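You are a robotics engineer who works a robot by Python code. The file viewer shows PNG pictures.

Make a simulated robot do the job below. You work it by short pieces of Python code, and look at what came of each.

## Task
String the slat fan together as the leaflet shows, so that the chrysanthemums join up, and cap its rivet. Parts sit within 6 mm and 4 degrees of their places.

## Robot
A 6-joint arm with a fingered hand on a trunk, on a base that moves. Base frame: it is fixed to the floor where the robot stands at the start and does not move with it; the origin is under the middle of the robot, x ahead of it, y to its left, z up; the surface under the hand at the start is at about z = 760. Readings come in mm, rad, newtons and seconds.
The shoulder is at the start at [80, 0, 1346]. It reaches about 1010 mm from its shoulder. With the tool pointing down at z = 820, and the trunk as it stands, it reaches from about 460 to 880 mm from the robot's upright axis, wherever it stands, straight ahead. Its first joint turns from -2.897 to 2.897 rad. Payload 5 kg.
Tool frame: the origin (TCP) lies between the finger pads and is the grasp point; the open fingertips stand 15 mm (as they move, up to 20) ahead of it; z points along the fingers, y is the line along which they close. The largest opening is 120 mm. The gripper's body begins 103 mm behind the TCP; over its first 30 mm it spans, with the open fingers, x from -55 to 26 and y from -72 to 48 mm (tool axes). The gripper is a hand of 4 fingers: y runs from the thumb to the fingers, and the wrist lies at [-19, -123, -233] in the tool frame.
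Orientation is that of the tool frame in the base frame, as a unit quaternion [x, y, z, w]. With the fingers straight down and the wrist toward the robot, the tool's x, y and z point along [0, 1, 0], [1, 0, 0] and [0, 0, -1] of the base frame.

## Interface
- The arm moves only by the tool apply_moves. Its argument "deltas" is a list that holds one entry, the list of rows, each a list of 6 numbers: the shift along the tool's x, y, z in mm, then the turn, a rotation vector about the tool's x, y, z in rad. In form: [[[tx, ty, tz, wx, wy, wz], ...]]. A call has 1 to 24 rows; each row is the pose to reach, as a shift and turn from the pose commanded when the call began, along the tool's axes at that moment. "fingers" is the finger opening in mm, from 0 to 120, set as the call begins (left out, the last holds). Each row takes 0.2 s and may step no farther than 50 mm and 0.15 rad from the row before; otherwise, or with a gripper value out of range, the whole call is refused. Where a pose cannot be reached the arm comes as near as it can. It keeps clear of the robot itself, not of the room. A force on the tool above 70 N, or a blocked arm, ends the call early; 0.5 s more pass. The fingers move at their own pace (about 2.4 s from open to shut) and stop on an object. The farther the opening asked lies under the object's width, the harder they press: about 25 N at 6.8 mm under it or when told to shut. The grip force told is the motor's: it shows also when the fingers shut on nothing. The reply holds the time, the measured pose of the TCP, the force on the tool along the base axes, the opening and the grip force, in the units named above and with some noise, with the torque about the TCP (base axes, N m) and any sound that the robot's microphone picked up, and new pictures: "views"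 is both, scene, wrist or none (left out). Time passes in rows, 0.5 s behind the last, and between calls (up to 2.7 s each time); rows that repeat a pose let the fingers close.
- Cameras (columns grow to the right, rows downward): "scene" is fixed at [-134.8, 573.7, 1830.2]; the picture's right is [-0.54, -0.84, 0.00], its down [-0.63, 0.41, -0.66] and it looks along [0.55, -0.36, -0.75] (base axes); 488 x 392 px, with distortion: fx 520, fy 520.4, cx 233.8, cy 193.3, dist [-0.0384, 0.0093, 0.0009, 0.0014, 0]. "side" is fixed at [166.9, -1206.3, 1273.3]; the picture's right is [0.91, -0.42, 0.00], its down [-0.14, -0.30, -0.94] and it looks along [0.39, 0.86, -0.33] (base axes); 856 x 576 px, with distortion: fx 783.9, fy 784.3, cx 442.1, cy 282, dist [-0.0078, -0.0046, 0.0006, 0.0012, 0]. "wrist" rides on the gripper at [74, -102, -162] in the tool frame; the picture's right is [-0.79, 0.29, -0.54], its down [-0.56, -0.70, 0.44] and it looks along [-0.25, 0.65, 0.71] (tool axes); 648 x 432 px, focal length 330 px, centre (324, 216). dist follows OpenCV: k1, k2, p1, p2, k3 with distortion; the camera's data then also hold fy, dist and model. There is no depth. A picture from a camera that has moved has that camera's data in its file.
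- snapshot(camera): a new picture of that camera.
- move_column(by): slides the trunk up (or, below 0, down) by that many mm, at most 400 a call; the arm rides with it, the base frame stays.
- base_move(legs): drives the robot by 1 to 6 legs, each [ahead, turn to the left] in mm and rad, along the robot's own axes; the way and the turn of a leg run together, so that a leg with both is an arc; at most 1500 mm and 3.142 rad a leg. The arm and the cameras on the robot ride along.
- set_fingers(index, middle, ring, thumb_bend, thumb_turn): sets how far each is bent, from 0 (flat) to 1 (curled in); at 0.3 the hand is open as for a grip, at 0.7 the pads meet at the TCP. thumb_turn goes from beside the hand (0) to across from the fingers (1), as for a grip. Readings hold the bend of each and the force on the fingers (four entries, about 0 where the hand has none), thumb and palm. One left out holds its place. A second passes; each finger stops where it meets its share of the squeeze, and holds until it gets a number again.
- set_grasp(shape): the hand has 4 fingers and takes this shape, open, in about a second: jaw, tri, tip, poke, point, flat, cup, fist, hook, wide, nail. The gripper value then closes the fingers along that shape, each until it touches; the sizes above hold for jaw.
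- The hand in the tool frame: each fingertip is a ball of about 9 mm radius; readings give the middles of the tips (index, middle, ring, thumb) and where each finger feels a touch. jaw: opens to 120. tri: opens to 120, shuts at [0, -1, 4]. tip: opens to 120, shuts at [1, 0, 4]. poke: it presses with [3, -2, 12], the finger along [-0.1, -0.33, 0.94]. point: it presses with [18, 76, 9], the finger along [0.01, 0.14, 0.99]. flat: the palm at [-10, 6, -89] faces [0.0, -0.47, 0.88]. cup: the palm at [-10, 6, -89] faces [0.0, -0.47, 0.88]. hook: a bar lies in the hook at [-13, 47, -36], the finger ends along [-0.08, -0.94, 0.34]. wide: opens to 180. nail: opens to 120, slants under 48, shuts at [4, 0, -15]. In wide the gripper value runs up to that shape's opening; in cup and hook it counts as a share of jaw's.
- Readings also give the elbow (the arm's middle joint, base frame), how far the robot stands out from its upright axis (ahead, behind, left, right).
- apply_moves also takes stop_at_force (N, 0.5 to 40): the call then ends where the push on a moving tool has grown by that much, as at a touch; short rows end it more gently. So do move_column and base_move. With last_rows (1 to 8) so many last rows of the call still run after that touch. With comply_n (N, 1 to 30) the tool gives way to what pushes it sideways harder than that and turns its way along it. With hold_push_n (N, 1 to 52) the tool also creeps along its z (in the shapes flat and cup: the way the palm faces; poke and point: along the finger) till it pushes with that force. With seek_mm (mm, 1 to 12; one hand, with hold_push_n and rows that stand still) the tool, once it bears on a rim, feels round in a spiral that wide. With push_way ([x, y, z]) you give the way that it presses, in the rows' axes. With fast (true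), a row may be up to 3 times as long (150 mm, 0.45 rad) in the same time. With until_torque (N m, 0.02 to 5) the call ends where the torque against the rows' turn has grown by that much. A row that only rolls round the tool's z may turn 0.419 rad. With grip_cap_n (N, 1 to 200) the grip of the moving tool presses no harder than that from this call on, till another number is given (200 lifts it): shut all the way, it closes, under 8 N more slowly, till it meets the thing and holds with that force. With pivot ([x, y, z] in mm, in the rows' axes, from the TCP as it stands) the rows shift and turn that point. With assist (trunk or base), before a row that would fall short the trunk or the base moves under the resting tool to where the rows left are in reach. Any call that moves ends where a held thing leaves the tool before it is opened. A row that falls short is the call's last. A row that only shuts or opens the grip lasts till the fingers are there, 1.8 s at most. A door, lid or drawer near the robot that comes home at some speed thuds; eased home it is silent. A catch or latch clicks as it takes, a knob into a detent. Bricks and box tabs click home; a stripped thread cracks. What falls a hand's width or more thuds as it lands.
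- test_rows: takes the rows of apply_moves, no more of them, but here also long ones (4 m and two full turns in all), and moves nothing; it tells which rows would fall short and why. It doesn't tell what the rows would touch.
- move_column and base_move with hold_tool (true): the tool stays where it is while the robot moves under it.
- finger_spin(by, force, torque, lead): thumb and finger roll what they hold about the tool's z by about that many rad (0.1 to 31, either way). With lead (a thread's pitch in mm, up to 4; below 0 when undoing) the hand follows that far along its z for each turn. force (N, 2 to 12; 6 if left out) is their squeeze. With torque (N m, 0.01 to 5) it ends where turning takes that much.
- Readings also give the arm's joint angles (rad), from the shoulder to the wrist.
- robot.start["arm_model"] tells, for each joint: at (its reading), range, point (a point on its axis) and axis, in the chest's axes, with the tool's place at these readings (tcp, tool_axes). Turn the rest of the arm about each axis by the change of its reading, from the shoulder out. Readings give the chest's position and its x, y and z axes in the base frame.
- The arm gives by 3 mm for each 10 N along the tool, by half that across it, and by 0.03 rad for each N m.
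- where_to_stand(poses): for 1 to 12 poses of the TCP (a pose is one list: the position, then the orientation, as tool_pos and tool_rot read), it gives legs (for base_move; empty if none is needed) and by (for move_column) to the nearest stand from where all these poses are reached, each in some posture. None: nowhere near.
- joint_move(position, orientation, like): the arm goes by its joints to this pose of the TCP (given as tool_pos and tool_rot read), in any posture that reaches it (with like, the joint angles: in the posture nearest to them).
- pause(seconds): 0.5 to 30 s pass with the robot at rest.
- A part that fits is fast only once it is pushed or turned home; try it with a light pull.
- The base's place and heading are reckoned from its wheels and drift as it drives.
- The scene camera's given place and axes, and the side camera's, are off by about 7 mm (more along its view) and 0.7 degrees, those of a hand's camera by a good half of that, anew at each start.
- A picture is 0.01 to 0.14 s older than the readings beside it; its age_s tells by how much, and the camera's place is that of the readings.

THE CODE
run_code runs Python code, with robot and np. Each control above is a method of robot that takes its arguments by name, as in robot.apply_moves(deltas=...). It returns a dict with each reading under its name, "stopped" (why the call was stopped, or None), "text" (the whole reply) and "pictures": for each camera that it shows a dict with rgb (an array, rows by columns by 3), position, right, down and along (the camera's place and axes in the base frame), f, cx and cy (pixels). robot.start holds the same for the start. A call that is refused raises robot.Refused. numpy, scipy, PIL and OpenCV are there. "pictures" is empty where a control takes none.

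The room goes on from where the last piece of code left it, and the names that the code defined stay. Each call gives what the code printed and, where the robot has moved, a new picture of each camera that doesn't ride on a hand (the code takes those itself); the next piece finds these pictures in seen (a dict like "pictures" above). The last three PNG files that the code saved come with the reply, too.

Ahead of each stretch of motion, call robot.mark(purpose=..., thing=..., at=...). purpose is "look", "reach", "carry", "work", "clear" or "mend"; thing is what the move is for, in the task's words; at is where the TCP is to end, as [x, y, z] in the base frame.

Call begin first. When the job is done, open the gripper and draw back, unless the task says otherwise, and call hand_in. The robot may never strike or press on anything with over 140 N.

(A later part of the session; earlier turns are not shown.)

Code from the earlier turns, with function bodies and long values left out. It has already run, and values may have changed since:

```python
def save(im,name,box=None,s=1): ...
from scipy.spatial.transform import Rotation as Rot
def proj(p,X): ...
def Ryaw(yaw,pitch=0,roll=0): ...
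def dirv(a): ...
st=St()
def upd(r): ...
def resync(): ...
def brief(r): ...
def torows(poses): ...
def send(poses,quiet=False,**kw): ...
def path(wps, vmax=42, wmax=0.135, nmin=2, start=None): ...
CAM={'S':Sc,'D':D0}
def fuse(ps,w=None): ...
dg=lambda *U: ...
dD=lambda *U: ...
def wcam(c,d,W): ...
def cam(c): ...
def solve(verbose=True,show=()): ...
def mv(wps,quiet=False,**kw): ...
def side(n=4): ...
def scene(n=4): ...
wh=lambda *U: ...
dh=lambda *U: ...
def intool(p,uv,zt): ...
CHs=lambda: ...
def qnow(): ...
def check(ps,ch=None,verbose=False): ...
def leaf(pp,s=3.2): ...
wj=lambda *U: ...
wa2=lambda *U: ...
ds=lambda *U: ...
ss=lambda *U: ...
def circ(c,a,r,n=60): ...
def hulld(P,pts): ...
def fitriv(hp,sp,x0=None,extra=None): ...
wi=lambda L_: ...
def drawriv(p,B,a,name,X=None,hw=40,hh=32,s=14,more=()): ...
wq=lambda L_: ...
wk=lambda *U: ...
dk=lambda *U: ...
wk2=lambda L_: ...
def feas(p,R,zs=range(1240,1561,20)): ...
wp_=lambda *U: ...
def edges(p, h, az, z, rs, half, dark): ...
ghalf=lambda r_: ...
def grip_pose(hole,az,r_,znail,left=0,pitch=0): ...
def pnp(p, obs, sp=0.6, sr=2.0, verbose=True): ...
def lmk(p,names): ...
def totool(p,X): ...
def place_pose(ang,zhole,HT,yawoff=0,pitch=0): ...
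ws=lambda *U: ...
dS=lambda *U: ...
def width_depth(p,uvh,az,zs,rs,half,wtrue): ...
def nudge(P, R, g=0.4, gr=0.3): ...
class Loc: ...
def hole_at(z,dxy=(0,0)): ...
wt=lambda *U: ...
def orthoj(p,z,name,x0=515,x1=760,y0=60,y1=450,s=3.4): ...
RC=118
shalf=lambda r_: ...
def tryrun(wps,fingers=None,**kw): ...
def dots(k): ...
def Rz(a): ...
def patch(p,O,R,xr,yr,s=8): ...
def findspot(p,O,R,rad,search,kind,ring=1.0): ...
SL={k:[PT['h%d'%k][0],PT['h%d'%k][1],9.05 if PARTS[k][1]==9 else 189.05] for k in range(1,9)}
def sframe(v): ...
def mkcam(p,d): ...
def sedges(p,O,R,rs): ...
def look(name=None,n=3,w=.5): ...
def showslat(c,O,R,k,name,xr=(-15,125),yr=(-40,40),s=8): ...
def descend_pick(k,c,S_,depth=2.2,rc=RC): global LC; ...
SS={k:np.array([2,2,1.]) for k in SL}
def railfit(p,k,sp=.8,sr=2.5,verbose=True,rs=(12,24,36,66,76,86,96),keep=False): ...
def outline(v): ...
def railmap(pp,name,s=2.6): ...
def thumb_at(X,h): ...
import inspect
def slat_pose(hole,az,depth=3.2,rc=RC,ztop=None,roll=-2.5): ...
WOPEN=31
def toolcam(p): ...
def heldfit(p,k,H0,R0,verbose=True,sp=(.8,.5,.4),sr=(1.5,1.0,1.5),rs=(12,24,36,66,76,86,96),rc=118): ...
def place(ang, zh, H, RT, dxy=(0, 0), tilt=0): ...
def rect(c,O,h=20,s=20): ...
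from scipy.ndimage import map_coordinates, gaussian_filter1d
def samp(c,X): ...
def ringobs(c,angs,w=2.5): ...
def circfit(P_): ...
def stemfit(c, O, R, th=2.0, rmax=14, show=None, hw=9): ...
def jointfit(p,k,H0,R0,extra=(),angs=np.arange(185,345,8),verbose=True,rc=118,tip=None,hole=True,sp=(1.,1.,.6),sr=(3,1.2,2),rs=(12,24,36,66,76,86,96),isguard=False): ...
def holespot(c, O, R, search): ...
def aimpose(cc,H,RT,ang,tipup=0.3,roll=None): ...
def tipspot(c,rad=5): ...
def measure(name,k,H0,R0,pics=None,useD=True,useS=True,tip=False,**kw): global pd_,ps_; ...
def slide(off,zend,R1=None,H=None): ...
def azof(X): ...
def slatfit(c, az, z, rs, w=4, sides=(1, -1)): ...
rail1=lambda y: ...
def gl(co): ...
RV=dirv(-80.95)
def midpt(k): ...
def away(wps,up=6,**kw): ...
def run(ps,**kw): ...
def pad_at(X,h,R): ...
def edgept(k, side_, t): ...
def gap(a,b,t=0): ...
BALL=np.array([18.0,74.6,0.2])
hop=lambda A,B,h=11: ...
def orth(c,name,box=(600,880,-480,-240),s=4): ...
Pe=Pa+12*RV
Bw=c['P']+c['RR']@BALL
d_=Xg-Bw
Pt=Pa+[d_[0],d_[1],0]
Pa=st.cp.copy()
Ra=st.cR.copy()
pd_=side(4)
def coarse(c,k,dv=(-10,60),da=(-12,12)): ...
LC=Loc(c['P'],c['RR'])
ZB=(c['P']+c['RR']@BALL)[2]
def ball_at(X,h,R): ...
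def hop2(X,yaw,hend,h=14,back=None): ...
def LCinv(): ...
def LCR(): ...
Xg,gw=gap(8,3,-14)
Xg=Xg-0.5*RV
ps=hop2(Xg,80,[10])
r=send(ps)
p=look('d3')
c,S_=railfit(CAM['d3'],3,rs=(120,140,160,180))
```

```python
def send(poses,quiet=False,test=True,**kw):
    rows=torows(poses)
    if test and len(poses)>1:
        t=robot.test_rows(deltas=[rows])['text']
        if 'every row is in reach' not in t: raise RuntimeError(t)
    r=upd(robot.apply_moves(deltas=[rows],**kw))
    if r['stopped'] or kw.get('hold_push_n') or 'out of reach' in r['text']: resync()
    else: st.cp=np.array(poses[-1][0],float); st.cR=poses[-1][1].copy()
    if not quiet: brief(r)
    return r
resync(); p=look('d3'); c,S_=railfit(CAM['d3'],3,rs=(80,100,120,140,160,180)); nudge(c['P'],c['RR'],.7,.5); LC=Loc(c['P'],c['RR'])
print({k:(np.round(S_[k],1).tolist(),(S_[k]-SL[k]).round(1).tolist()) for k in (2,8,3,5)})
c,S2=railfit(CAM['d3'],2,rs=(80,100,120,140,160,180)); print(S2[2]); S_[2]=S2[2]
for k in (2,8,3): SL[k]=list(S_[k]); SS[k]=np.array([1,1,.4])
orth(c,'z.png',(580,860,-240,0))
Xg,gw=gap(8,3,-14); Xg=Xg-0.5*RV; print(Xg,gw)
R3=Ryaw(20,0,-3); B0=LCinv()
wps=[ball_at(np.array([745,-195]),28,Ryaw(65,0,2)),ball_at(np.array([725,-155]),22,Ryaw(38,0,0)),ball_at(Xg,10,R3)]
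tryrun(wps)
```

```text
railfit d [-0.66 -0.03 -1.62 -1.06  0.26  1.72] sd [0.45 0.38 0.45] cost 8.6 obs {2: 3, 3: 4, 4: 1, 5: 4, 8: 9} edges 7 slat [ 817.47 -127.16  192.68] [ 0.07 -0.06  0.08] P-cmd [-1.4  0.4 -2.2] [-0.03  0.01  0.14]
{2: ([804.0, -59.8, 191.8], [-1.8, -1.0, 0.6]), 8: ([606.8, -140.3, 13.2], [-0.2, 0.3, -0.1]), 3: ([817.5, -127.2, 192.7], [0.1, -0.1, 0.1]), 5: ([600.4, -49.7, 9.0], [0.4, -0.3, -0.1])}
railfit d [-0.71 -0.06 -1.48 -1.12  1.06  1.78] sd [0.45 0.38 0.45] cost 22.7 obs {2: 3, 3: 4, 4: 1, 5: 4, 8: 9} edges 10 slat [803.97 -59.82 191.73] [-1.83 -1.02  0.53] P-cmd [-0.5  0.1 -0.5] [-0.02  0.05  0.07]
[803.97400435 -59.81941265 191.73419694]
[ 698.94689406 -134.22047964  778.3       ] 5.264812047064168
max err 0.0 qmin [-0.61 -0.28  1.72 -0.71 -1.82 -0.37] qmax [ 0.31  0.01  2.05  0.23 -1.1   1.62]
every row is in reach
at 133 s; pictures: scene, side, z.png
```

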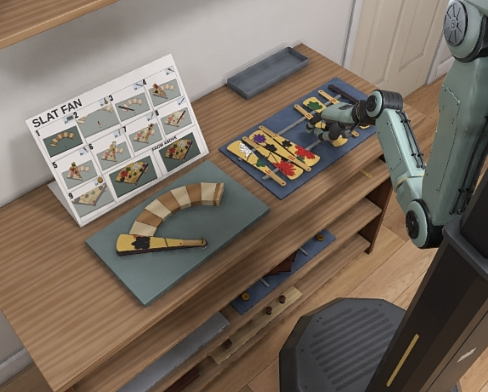

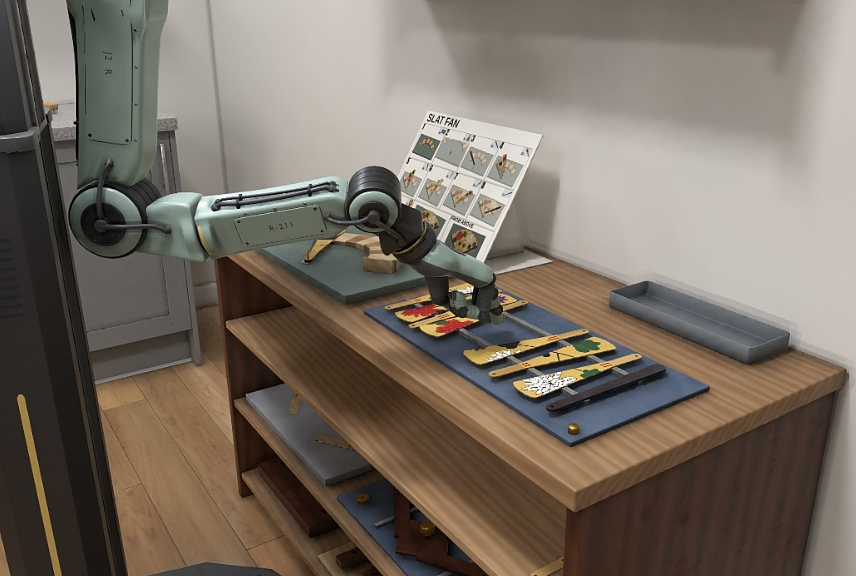

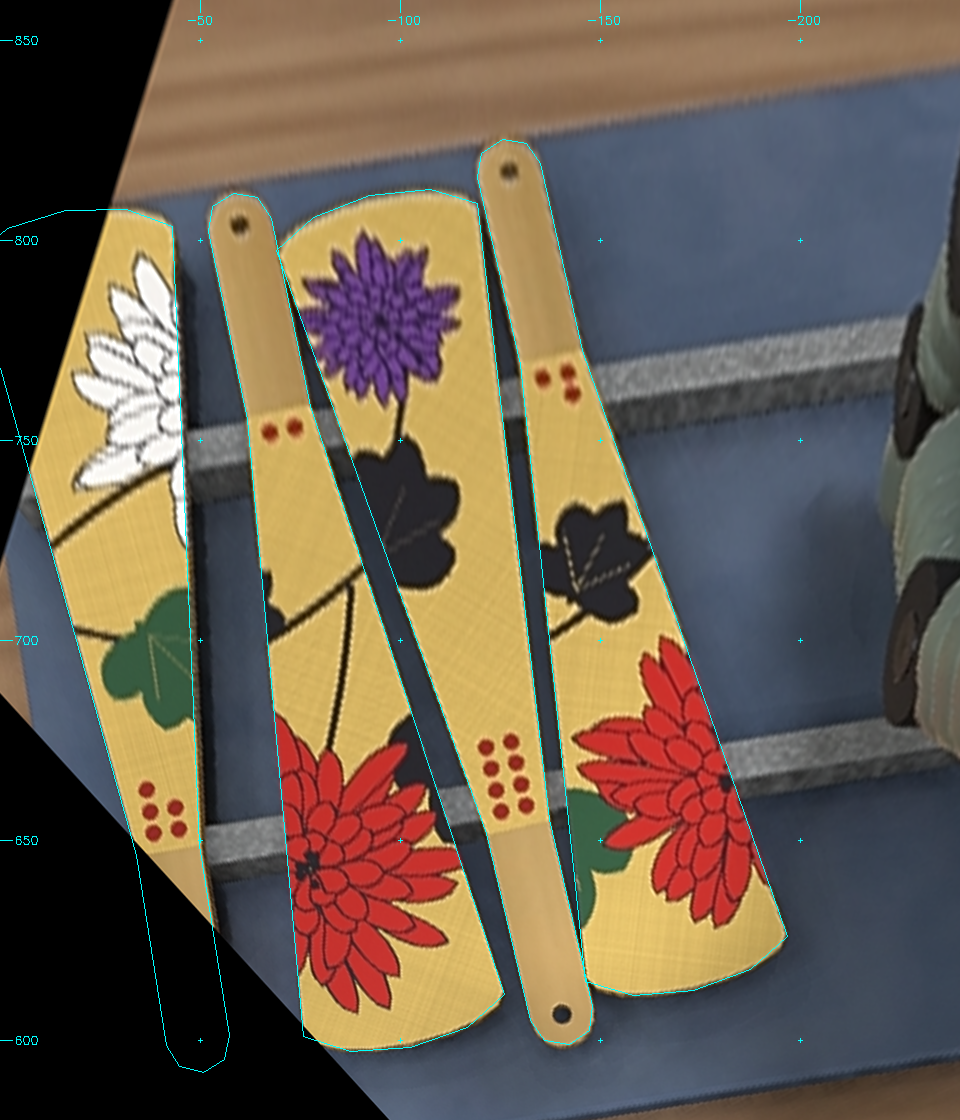

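```python
robot.mark(purpose='reach',thing='slat 3 (to push it clear of slat 8)',at=wps[-1][0].tolist())
r=mv(wps)
p=look('d3b'); c,S_=railfit(CAM['d3b'],2,rs=(30,66,80,100,120)); orth(c,'z.png',(580,860,-240,0)); save(p['rgb'],'w.png',None,2)
print({k:(S_[k]-SL[k]).round(1).tolist() for k in (2,8,3,5)}, 'ball-gap',LCinv()-Xg, st.r['fingertips'])
```

```text
t 135.5 pos [655.8, -69.9, 790.8] yaw 19.94 z-axis [ 0.0267 -0.0481 -0.9985] F [0.0, 0.8, -0.2] w 115.4 gf 0.1 ff [0.1, 0.0, 0.1, 0.1, 0.0, 0.0] stop None chestz 1405.6 q [-0.613, 0.003, 0.0, 1.733, -0.71, -1.817, 1.616]
    joints allow a turn about the tool's z of: [0.349, -3.316]
   cmd [657.  -70.5 787.9] read-cmd [-1.2  0.6  2.9]
railfit d [-0.11 -0.55 -1.13  0.36  1.33  4.57] sd [0.36 0.42 0.33] cost 14.2 obs {2: 3, 3: 4, 5: 6} edges 5 slat [803.76 -59.81 191.73] [-0.22  0.01 -0.01] P-cmd [-1.3 -0.4  0.5] [ 0.06 -0.3   0.2 ]
{2: [-0.2, 0.0, -0.0], 8: [0.0, 0.0, 0.0], 3: [-0.5, -0.3, -0.2], 5: [0.2, 0.3, -0.1]} ball-gap [-0.73440868 -0.39559731 13.94107004] [[16.8, 75.4, 0.2], [-11.9, -8.4, -67.9], [-33.0, -10.4, -73.7], [22.4, 35.9, -31.9]]
at 135 s; pictures: scene, side, z.png, w.png
```

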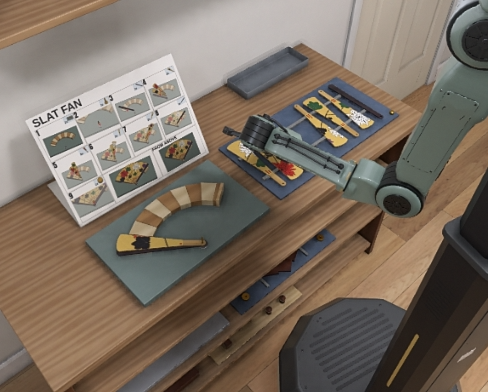

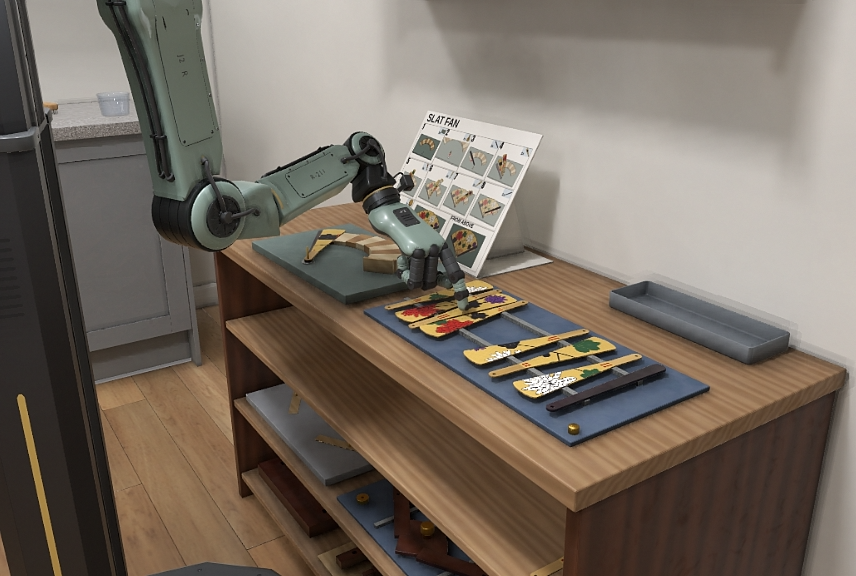

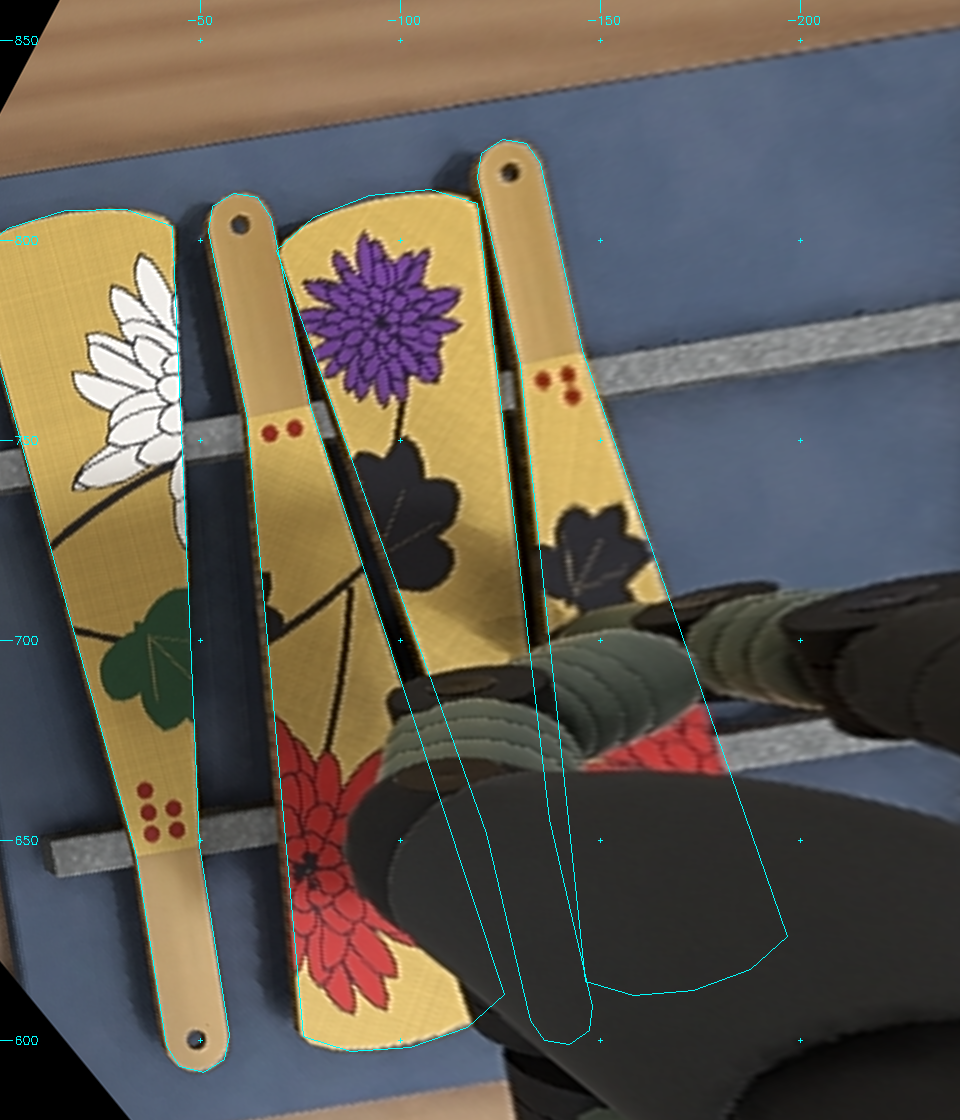

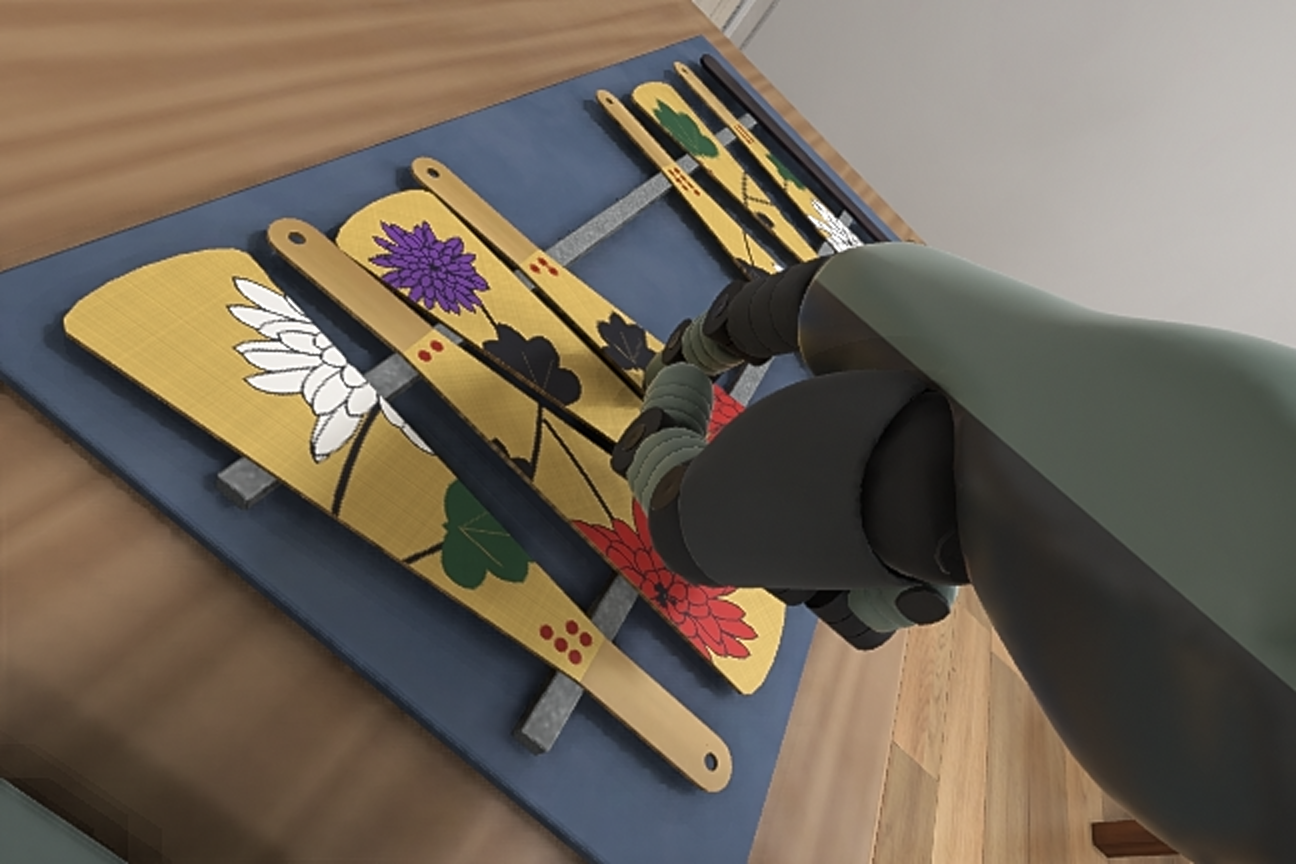

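```python
nudge(c['P'],c['RR'],.6,.4); LC=Loc(c['P'],c['RR']); BALL=np.array([17.4,75.0,0.2])
Xg,gw=gap(8,3,-14); Xg=Xg-1.3*RV
r=send([ball_at(Xg,h,R3) for h in (7,3,1,0.4)])
if r['finger forces'][0]>.5:
    robot.mark(purpose='work',thing='slat 3 (push it clear of slat 8)',at=ball_at(Xg+53*RV,0,R3)[0].tolist())
    r=send([ball_at(Xg+d*RV,h,R3) for d,h in ((1.5,0),(4.5,-.3),(10,-.3),(17,-.3),(24,-.3),(28,-.3))])
p=look('d3c'); SL[3]=coarse(p,3,(0,45)); orth(p,'z.png',(580,860,-280,-40))
```

```text
t 136.3 pos [656.3, -68.4, 780.6] yaw 20.05 z-axis [ 0.0153 -0.0521 -0.9985] F [-0.9, -0.6, 3.0] w 115.4 gf 0.2 ff [2.9, 0.0, 0.0, 0.2, 0.1, 0.0] stop None chestz 1405.6 q [-0.616, 0.014, 0.0, 1.693, -0.707, -1.805, 1.63]
    touch: [[17.9, 74.3, 7.9], -, -, -]
    joints allow a turn about the tool's z of: [0.349, -3.316]
t 137.8 pos [661.1, -96.5, 780.1] yaw 20.05 z-axis [ 0.0183 -0.0577 -0.9982] F [0.9, 0.9, 2.6] w 0.1 gf 0.1 ff [2.8, 0.0, 0.0, 0.0, 0.0, 0.0] stop None chestz 1405.5 q [-0.548, -0.012, 0.0, 1.717, -0.712, -1.759, 1.578]
    touch: [[18.1, 82.3, 6.1], -, -, -]
    joints allow a turn about the tool's z of: [0.524, -3.316]
slat 3 shift 28.7 turn 1.2 score 0.40
at 138 s; pictures: scene, side, z.png
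```

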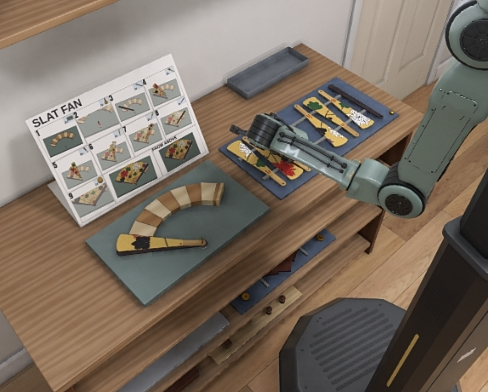

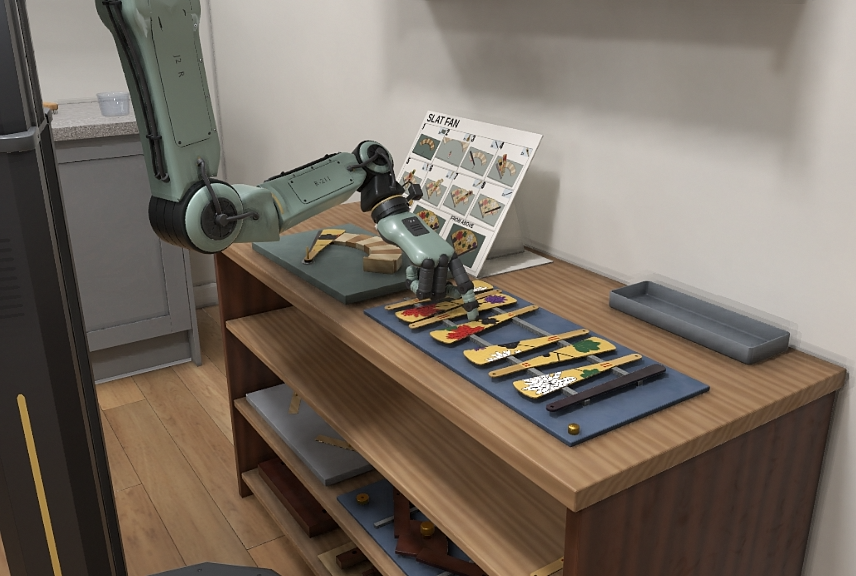

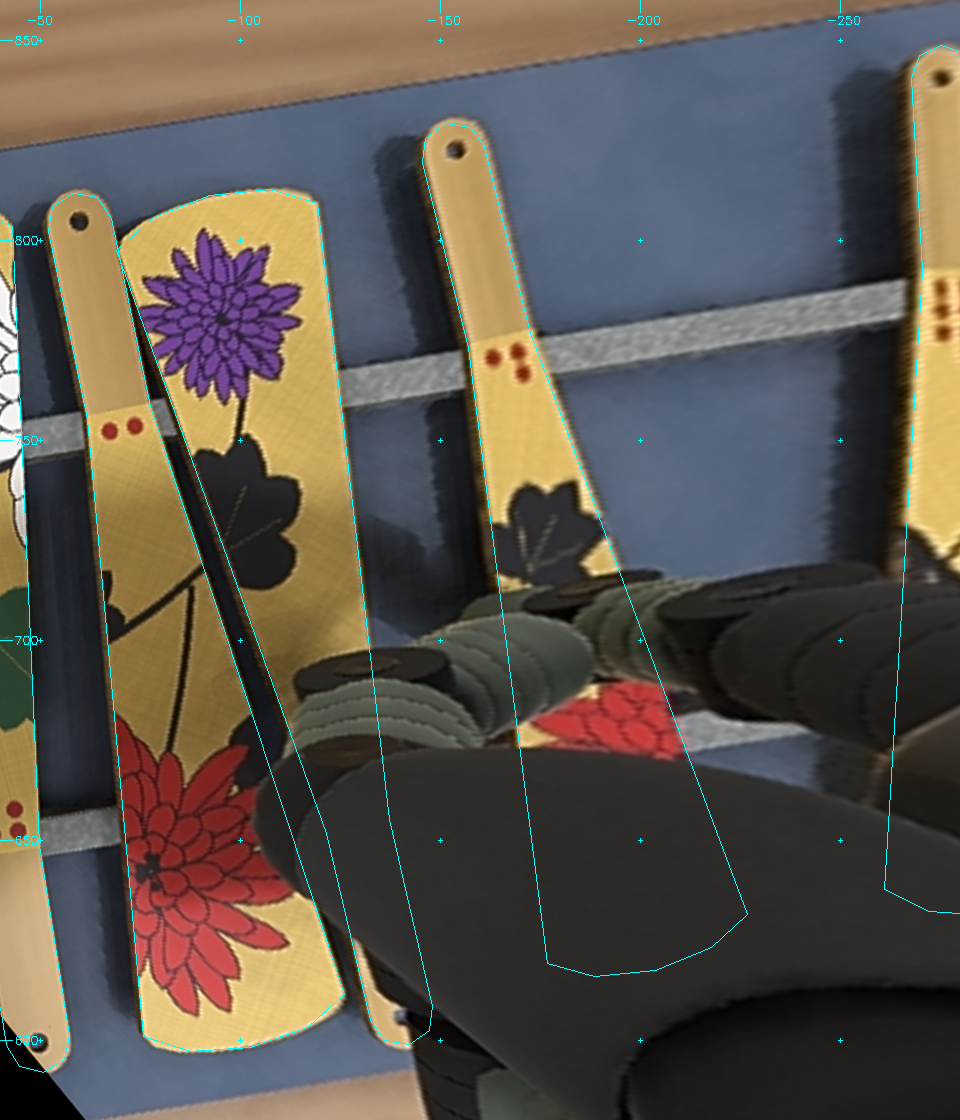

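```python
r=send([ball_at(Xg+d*RV,-.3,R3) for d in (31,37,44,49,51)],quiet=True)
Xa=Xg+50*RV; Xg,gw=gap(2,8,14); Xg=Xg-1.0*RV; print(Xg,gw)
def hop3(A,B,R_,h=14,hend=(7,3,1,.4)):
    n=max(2,int(np.ceil(np.linalg.norm((B-A)[:2])/30))); fs=np.linspace(0,1,n+2)[1:-1]
    return [ball_at(A,8,R_)]+[ball_at(A+(B-A)*f,h,R_) for f in fs]+[ball_at(B,h-2,R_)]+[ball_at(B,z,R_) for z in hend]
robot.mark(purpose='reach',thing='slat 8 (to push it clear of slat 2)',at=ball_at(Xg,0,R3)[0].tolist())
r=send(hop3(Xa,Xg,R3))
if r['finger forces'][0]>.3:
    robot.mark(purpose='work',thing='slat 8 (push it clear of slat 2)',at=ball_at(Xg+25*RV,0,R3)[0].tolist())
    r=send([ball_at(Xg+d*RV,h,R3) for d,h in ((1.5,0),(4.5,-.3),(10,-.3),(17,-.3),(23,-.3),(26,-.3))])
p=look('d8'); SL[3]=coarse(p,3,(0,45)); SL[8]=coarse(p,8,(0,45)); orth(p,'z.png',(580,860,-280,0)); orth(side(4),'z2.png',(580,860,-280,0))
print([gap(a_,b_,-13)[1].round(1) for a_,b_ in ((5,2),(2,8),(8,3),(3,7))])
```

```text
[720.63545974 -92.32457262 778.3       ] 6.512370685976951
t 141.8 pos [678.8, -27.3, 779.3] yaw 19.92 z-axis [ 0.0156 -0.0541 -0.9984] F [-0.3, 0.3, 4.1] w 0.0 gf 0.1 ff [3.6, 0.0, 0.0, 0.0, 0.1, 0.0] stop None chestz 1405.6 q [-0.672, 0.113, 0.0, 1.571, -0.702, -1.824, 1.688]
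    touch: [[17.7, 75.7, 5.8], -, -, -]
    joints allow a turn about the tool's z of: [0.349, -3.491]
t 143.5 pos [683.7, -52.8, 780.3] yaw 20.05 z-axis [ 0.018  -0.0557 -0.9983] F [-0.1, 0.4, 2.8] w 114.9 gf 0.0 ff [3.8, 0.0, 0.0, 0.0, 0.1, 0.0] stop None chestz 1405.5 q [-0.616, 0.087, 0.0, 1.604, -0.709, -1.791, 1.641]
    touch: [[21.1, 81.3, 6.6], -, -, -]
    joints allow a turn about the tool's z of: [0.349, -3.491]
slat 3 shift 19.6 turn -1.2 score 0.28
slat 8 shift 24.5 turn 4.4 score 0.35
[np.float64(19.8), np.float64(32.8), np.float64(27.8), np.float64(50.2)]
at 143 s; pictures: scene, side, z.png, z2.png
```

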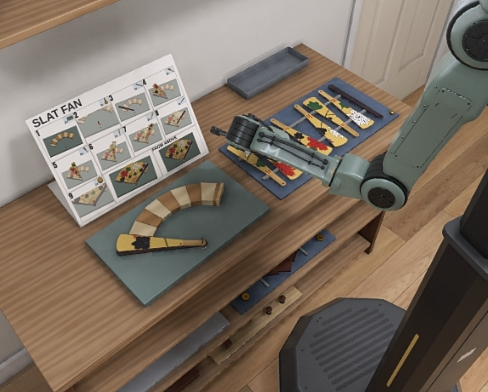

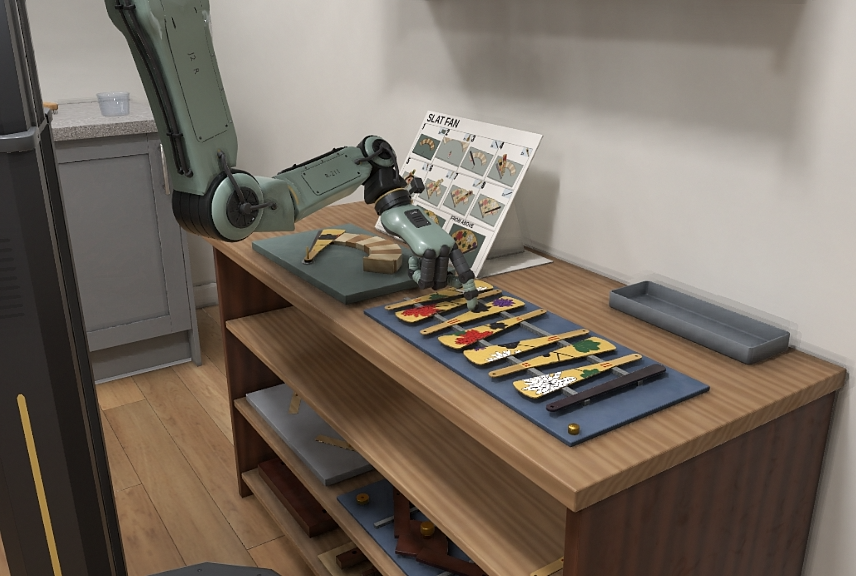

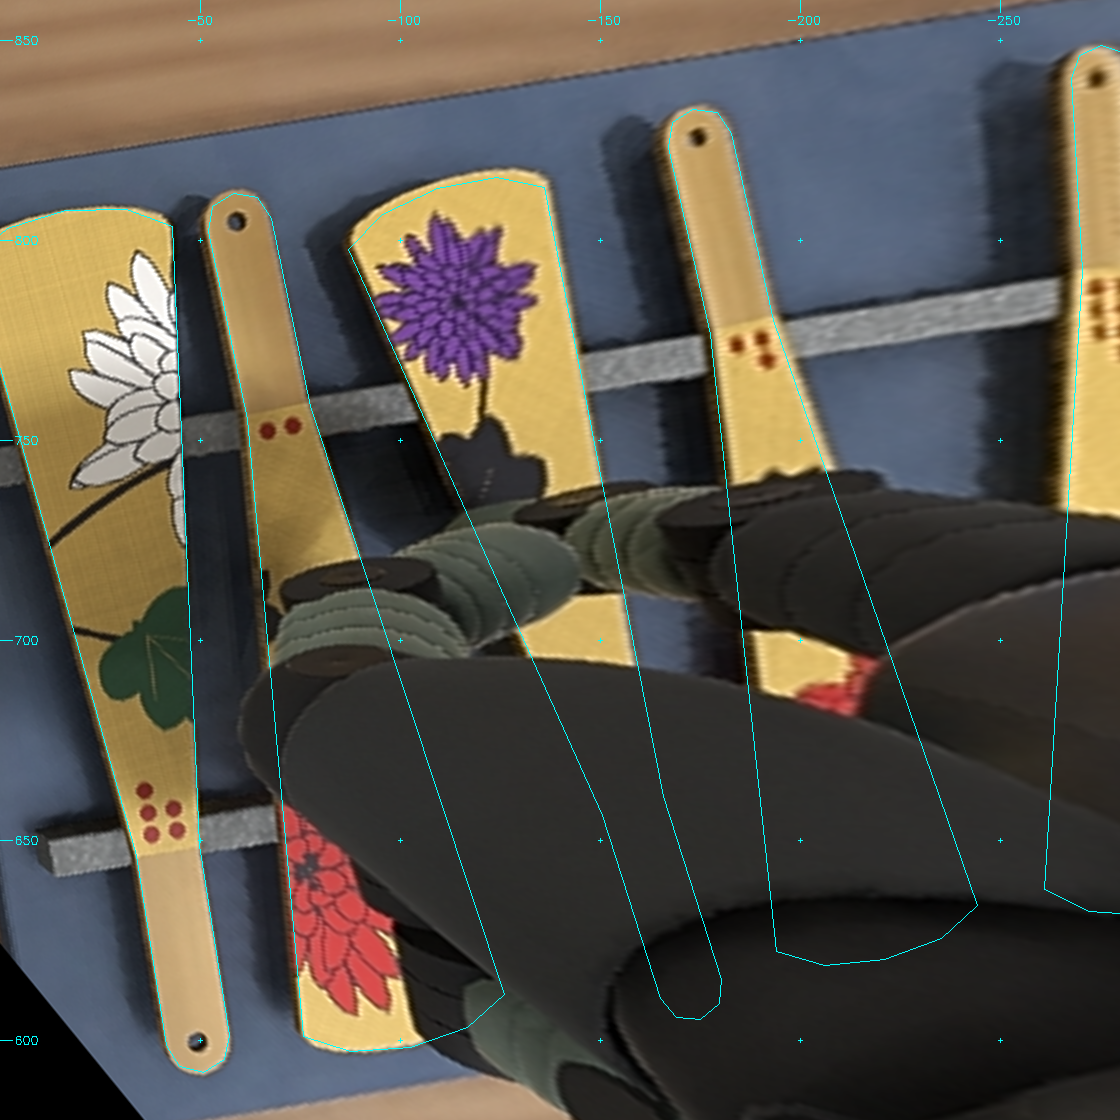

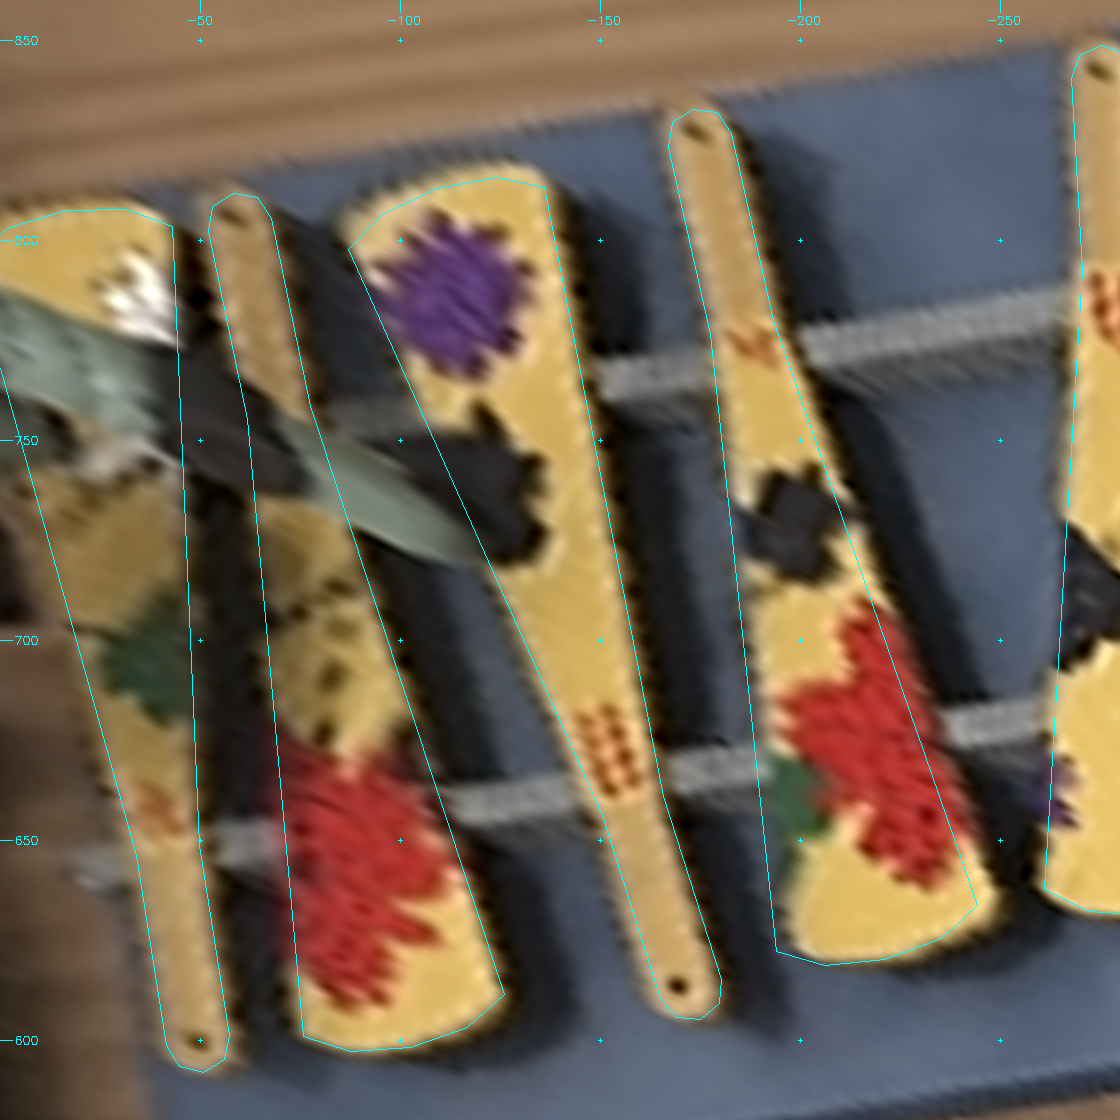

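```python
Xa=Xg+25*RV; Xg,gw=gap(5,2,-16); print(Xg,gw)
robot.mark(purpose='reach',thing='slat 2 (to push it clear of slat 5)',at=ball_at(Xg,0,R3)[0].tolist())
r=send(hop3(Xa,Xg,R3,hend=(6,1,-.3)),quiet=True)
robot.mark(purpose='work',thing='slat 2 (push it clear of slat 5)',at=ball_at(Xg+11.5*RV,0,R3)[0].tolist())
r=send([ball_at(Xg+d*RV,-.3,R3) for d in (3,7,10.5,11.5)])
p=look('d2'); SL[2]=coarse(p,2,(0,20)); orth(p,'z.png',(580,860,-280,0))
print([gap(a_,b_,-13)[1].round(1) for a_,b_ in ((5,2),(2,8),(8,3),(3,7))])
```

```text
[684.82348307 -58.11721419 778.3       ] 19.955284752774922
t 146.5 pos [645.4, -4.9, 778.4] yaw 19.91 z-axis [ 0.009  -0.0512 -0.9986] F [-0.4, 0.1, -0.6] w 0.0 gf 0.0 ff [0.0, 0.1, 0.0, 0.0, 0.0, 0.0] stop None chestz 1405.6 q [-0.759, 0.079, 0.0, 1.614, -0.686, -1.885, 1.754]
    joints allow a turn about the tool's z of: [0.175, -3.491]
slat 2 shift 12.6 turn -1.2 score 0.33
[np.float64(32.3), np.float64(20.4), np.float64(27.8), np.float64(50.2)]
at 147 s; pictures: scene, side, z.png
```

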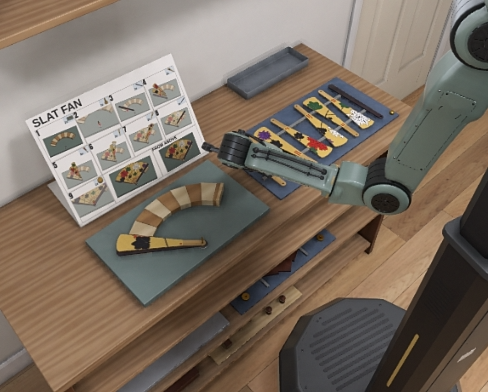

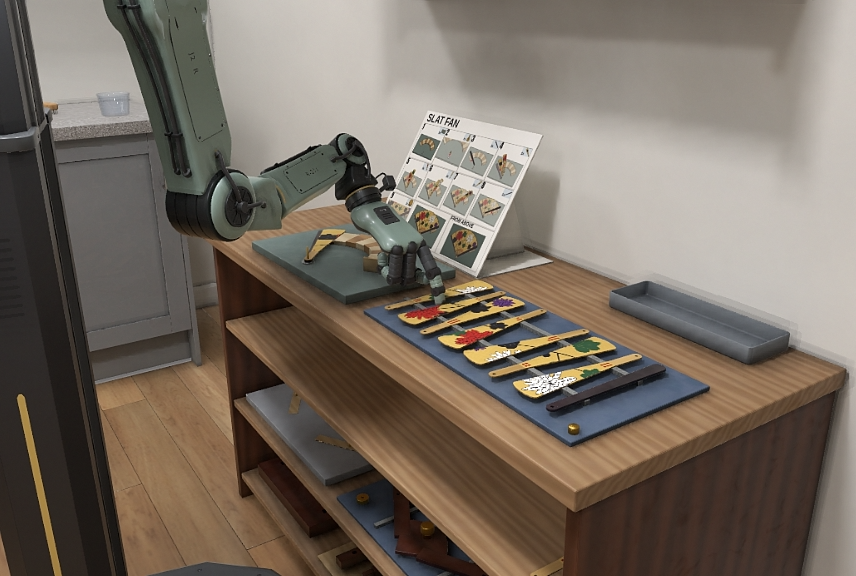

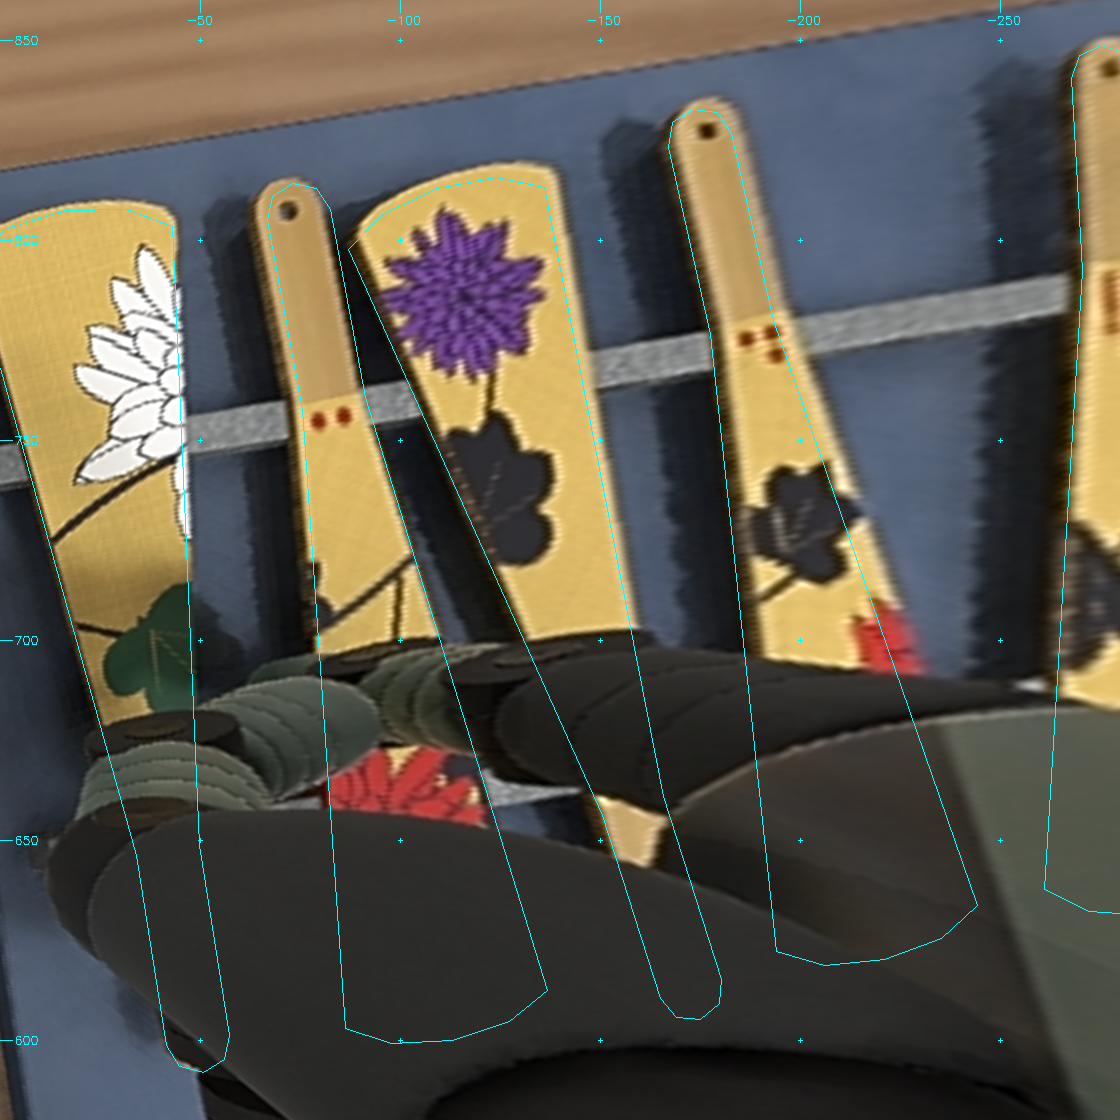

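```python
c,S_=railfit(CAM['d2'],2,rs=(12,30,66,80,100)); print({k:(S_[k]-SL[k]).round(1).tolist() for k in (2,8,3,5)})
SL[2]=list(S_[2]); SL[3]=list(S_[3]); nudge(c['P'],c['RR'],.6,.4); LC=Loc(c['P'],c['RR'])
O,R=sframe(SL[2]); Pg,Rg=slat_pose(O,SL[2][2],3.3); print(Pg)
robot.mark(purpose='reach',thing='slat 2',at=Pg.tolist())
Pm=st.cp+(Pg-st.cp)*.3; Pm[2]=815
r=run(away([(Pm,Ryaw(17,0,-3))],up=9,vmax=25),quiet=True)
r=upd(robot.set_grasp(shape='nail')); brief(r)
ps=path([(Pg+[0,0,36],Rg)],vmax=9.5); print(len(ps))
r=send(ps,fingers=WOPEN); print(r['fingertips'])
```

```text
railfit d [-0.04 -0.93 -0.62  1.21 -0.29 -2.95] sd [0.64 0.86 0.59] cost 6.9 obs {2: 3} edges 3 slat [806.47 -72.91 191.31] [0.07 1.61 0.78] P-cmd [-0.1 -1.1  0.9] [ 0.07  0.19 -0.13]
{2: [0.1, 1.6, 0.8], 8: [0.0, 0.0, 0.0], 3: [0.0, 0.0, 0.0], 5: [0.0, 0.0, 0.0]}
[691.73461349 -95.83088482 768.79281521]
t 148.9 pos [659.5, -32.2, 815.6] yaw 17.26 z-axis [ 0.0137 -0.0505 -0.9986] F [-0.1, -0.6, -0.6] w 111.1 gf 0.1 ff [0.0, 0.1, 0.1, 0.1, 0.0, 0.1] stop None chestz 1405.6 q [-0.686, 0.084, 0.0, 1.716, -0.717, -1.944, 1.662]
10
t 151.5 pos [691.5, -94.2, 805.7] yaw 11.36 z-axis [ 0.0042 -0.0418 -0.9991] F [1.1, -0.3, 0.4] w 32.9 gf 0.0 ff [0.1, 0.1, 0.0, 0.0, 0.1, 0.0] stop None chestz 1405.6 q [-0.506, 0.108, 0.0, 1.66, -0.702, -1.876, 1.623]
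    joints allow a turn about the tool's z of: [0.175, -3.316]
[[3.0, 25.2, -15.1], [-12.2, -4.5, -55.5], [-33.3, -7.8, -65.0], [3.0, -27.3, -15.8]]
at 151 s; pictures: scene, side
```

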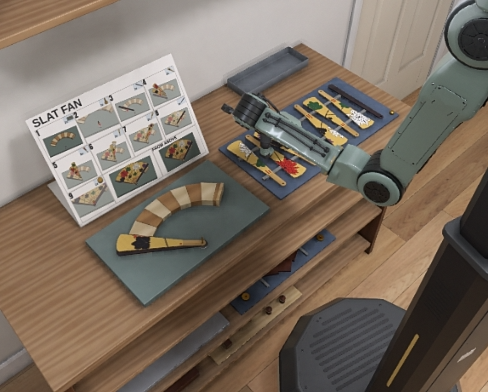

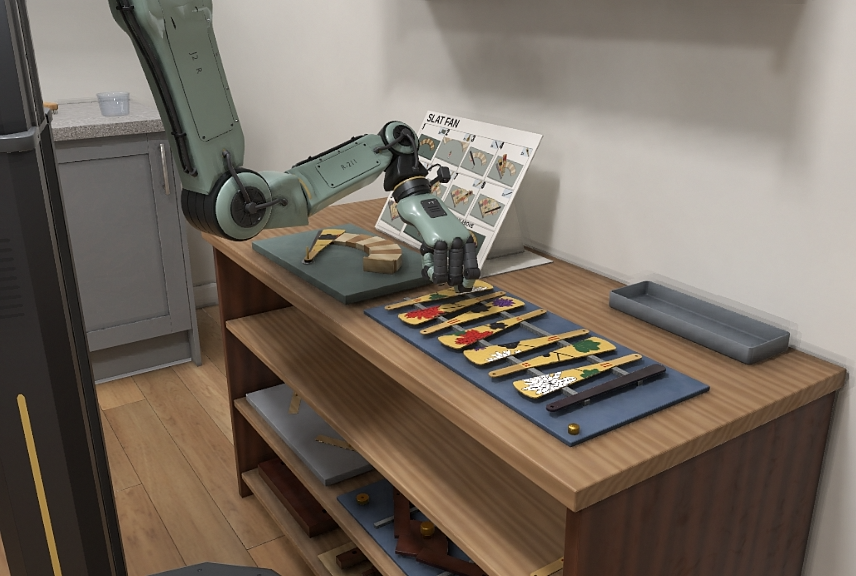

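```python
def descend_pick(k,c,S_,depth=3.3,rc=RC,roll=-2.5):
    global LC
    nudge(c['P'],c['RR'],.7,.5); LC=Loc(c['P'],c['RR'])
    O,R=sframe(S_[k]); Pg,Rg=slat_pose(O,S_[k][2],depth,rc,roll=roll); dz=c['P'][2]-Pg[2]
    robot.mark(purpose='reach',thing='slat %d'%k,at=Pg.tolist())
    zs=[dz-3,(dz+3)/2] if dz<16 else list(np.linspace(dz-4,7,int(np.ceil((dz-11)/11))+1))
    return send([LC(Pg+[0,0,z],Rg) for z in zs+[3.2,1.1,0.1,0]])
def pickcheck(k,name,rc=RC):
    p=look(name); c,S_=railfit(CAM[name],k); O,R=sframe(S_[k]); g=c['RR'].T@(O+rc*R[:,0]-c['P']); print('slat top at grip in tool',g.round(2),st.r['fingertips'][0],st.r['fingertips'][3])
    return c,S_,g
SS[2]=np.array([1.5,1.5,1.]); SS[3]=np.array([1.5,1.5,1.])
p=look('s2a'); c,S_=railfit(CAM['s2a'],2,keep=True); showslat(c,*sframe(S_[2]),2,'sl.png'); print({k:np.round(S_[k],1).tolist() for k in (2,3,5)})
r=descend_pick(2,c,S_)
c,S_,g=pickcheck(2,'s2b'); save(c['rgb'],'w.png',(130,130,420,400),4)
```

```text
railfit d [-0.68 -0.82 -1.14  0.72  2.22 -0.55] sd [0.42 0.44 0.43] cost 19.2 obs {2: 3, 3: 4, 5: 5, 8: 4} edges 10 slat [805.28 -71.34 191.61] [-1.19  1.57  0.3 ] P-cmd [-1.2  0.7 -0.8] [ 0.06  0.39 -0.  ]
{2: [805.3, -71.3, 191.6], 3: [825.1, -175.2, 193.9], 5: [600.1, -49.5, 9.0]}
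t 153.2 pos [691.6, -95.1, 769.6] yaw 11.37 z-axis [ 0.0161 -0.0406 -0.999 ] F [-0.3, -0.5, -0.6] w 31.2 gf 0.1 ff [0.0, 0.0, 0.0, 0.0, 0.1, 0.0] stop None chestz 1405.6 q [-0.508, 0.098, 0.0, 1.569, -0.686, -1.791, 1.698]
    joints allow a turn about the tool's z of: [0.524, -3.665]
railfit d [-0.05 -0.72 -1.07  1.25  0.41 -1.33] sd [0.25 0.34 0.32] cost 21.1 obs {2: 3, 3: 4, 5: 4} edges 11 slat [805.24 -71.23 191.64] [-0.04  0.11  0.03] P-cmd [-0.2 -0.5  0. ] [ 0.22 -0.11 -0.28]
slat top at grip in tool [-0.98 -0.34 -9.29] [4.5, 25.4, -15.3] [3.3, -25.6, -16.7]
at 153 s; pictures: scene, side, sl.png, w.png
```

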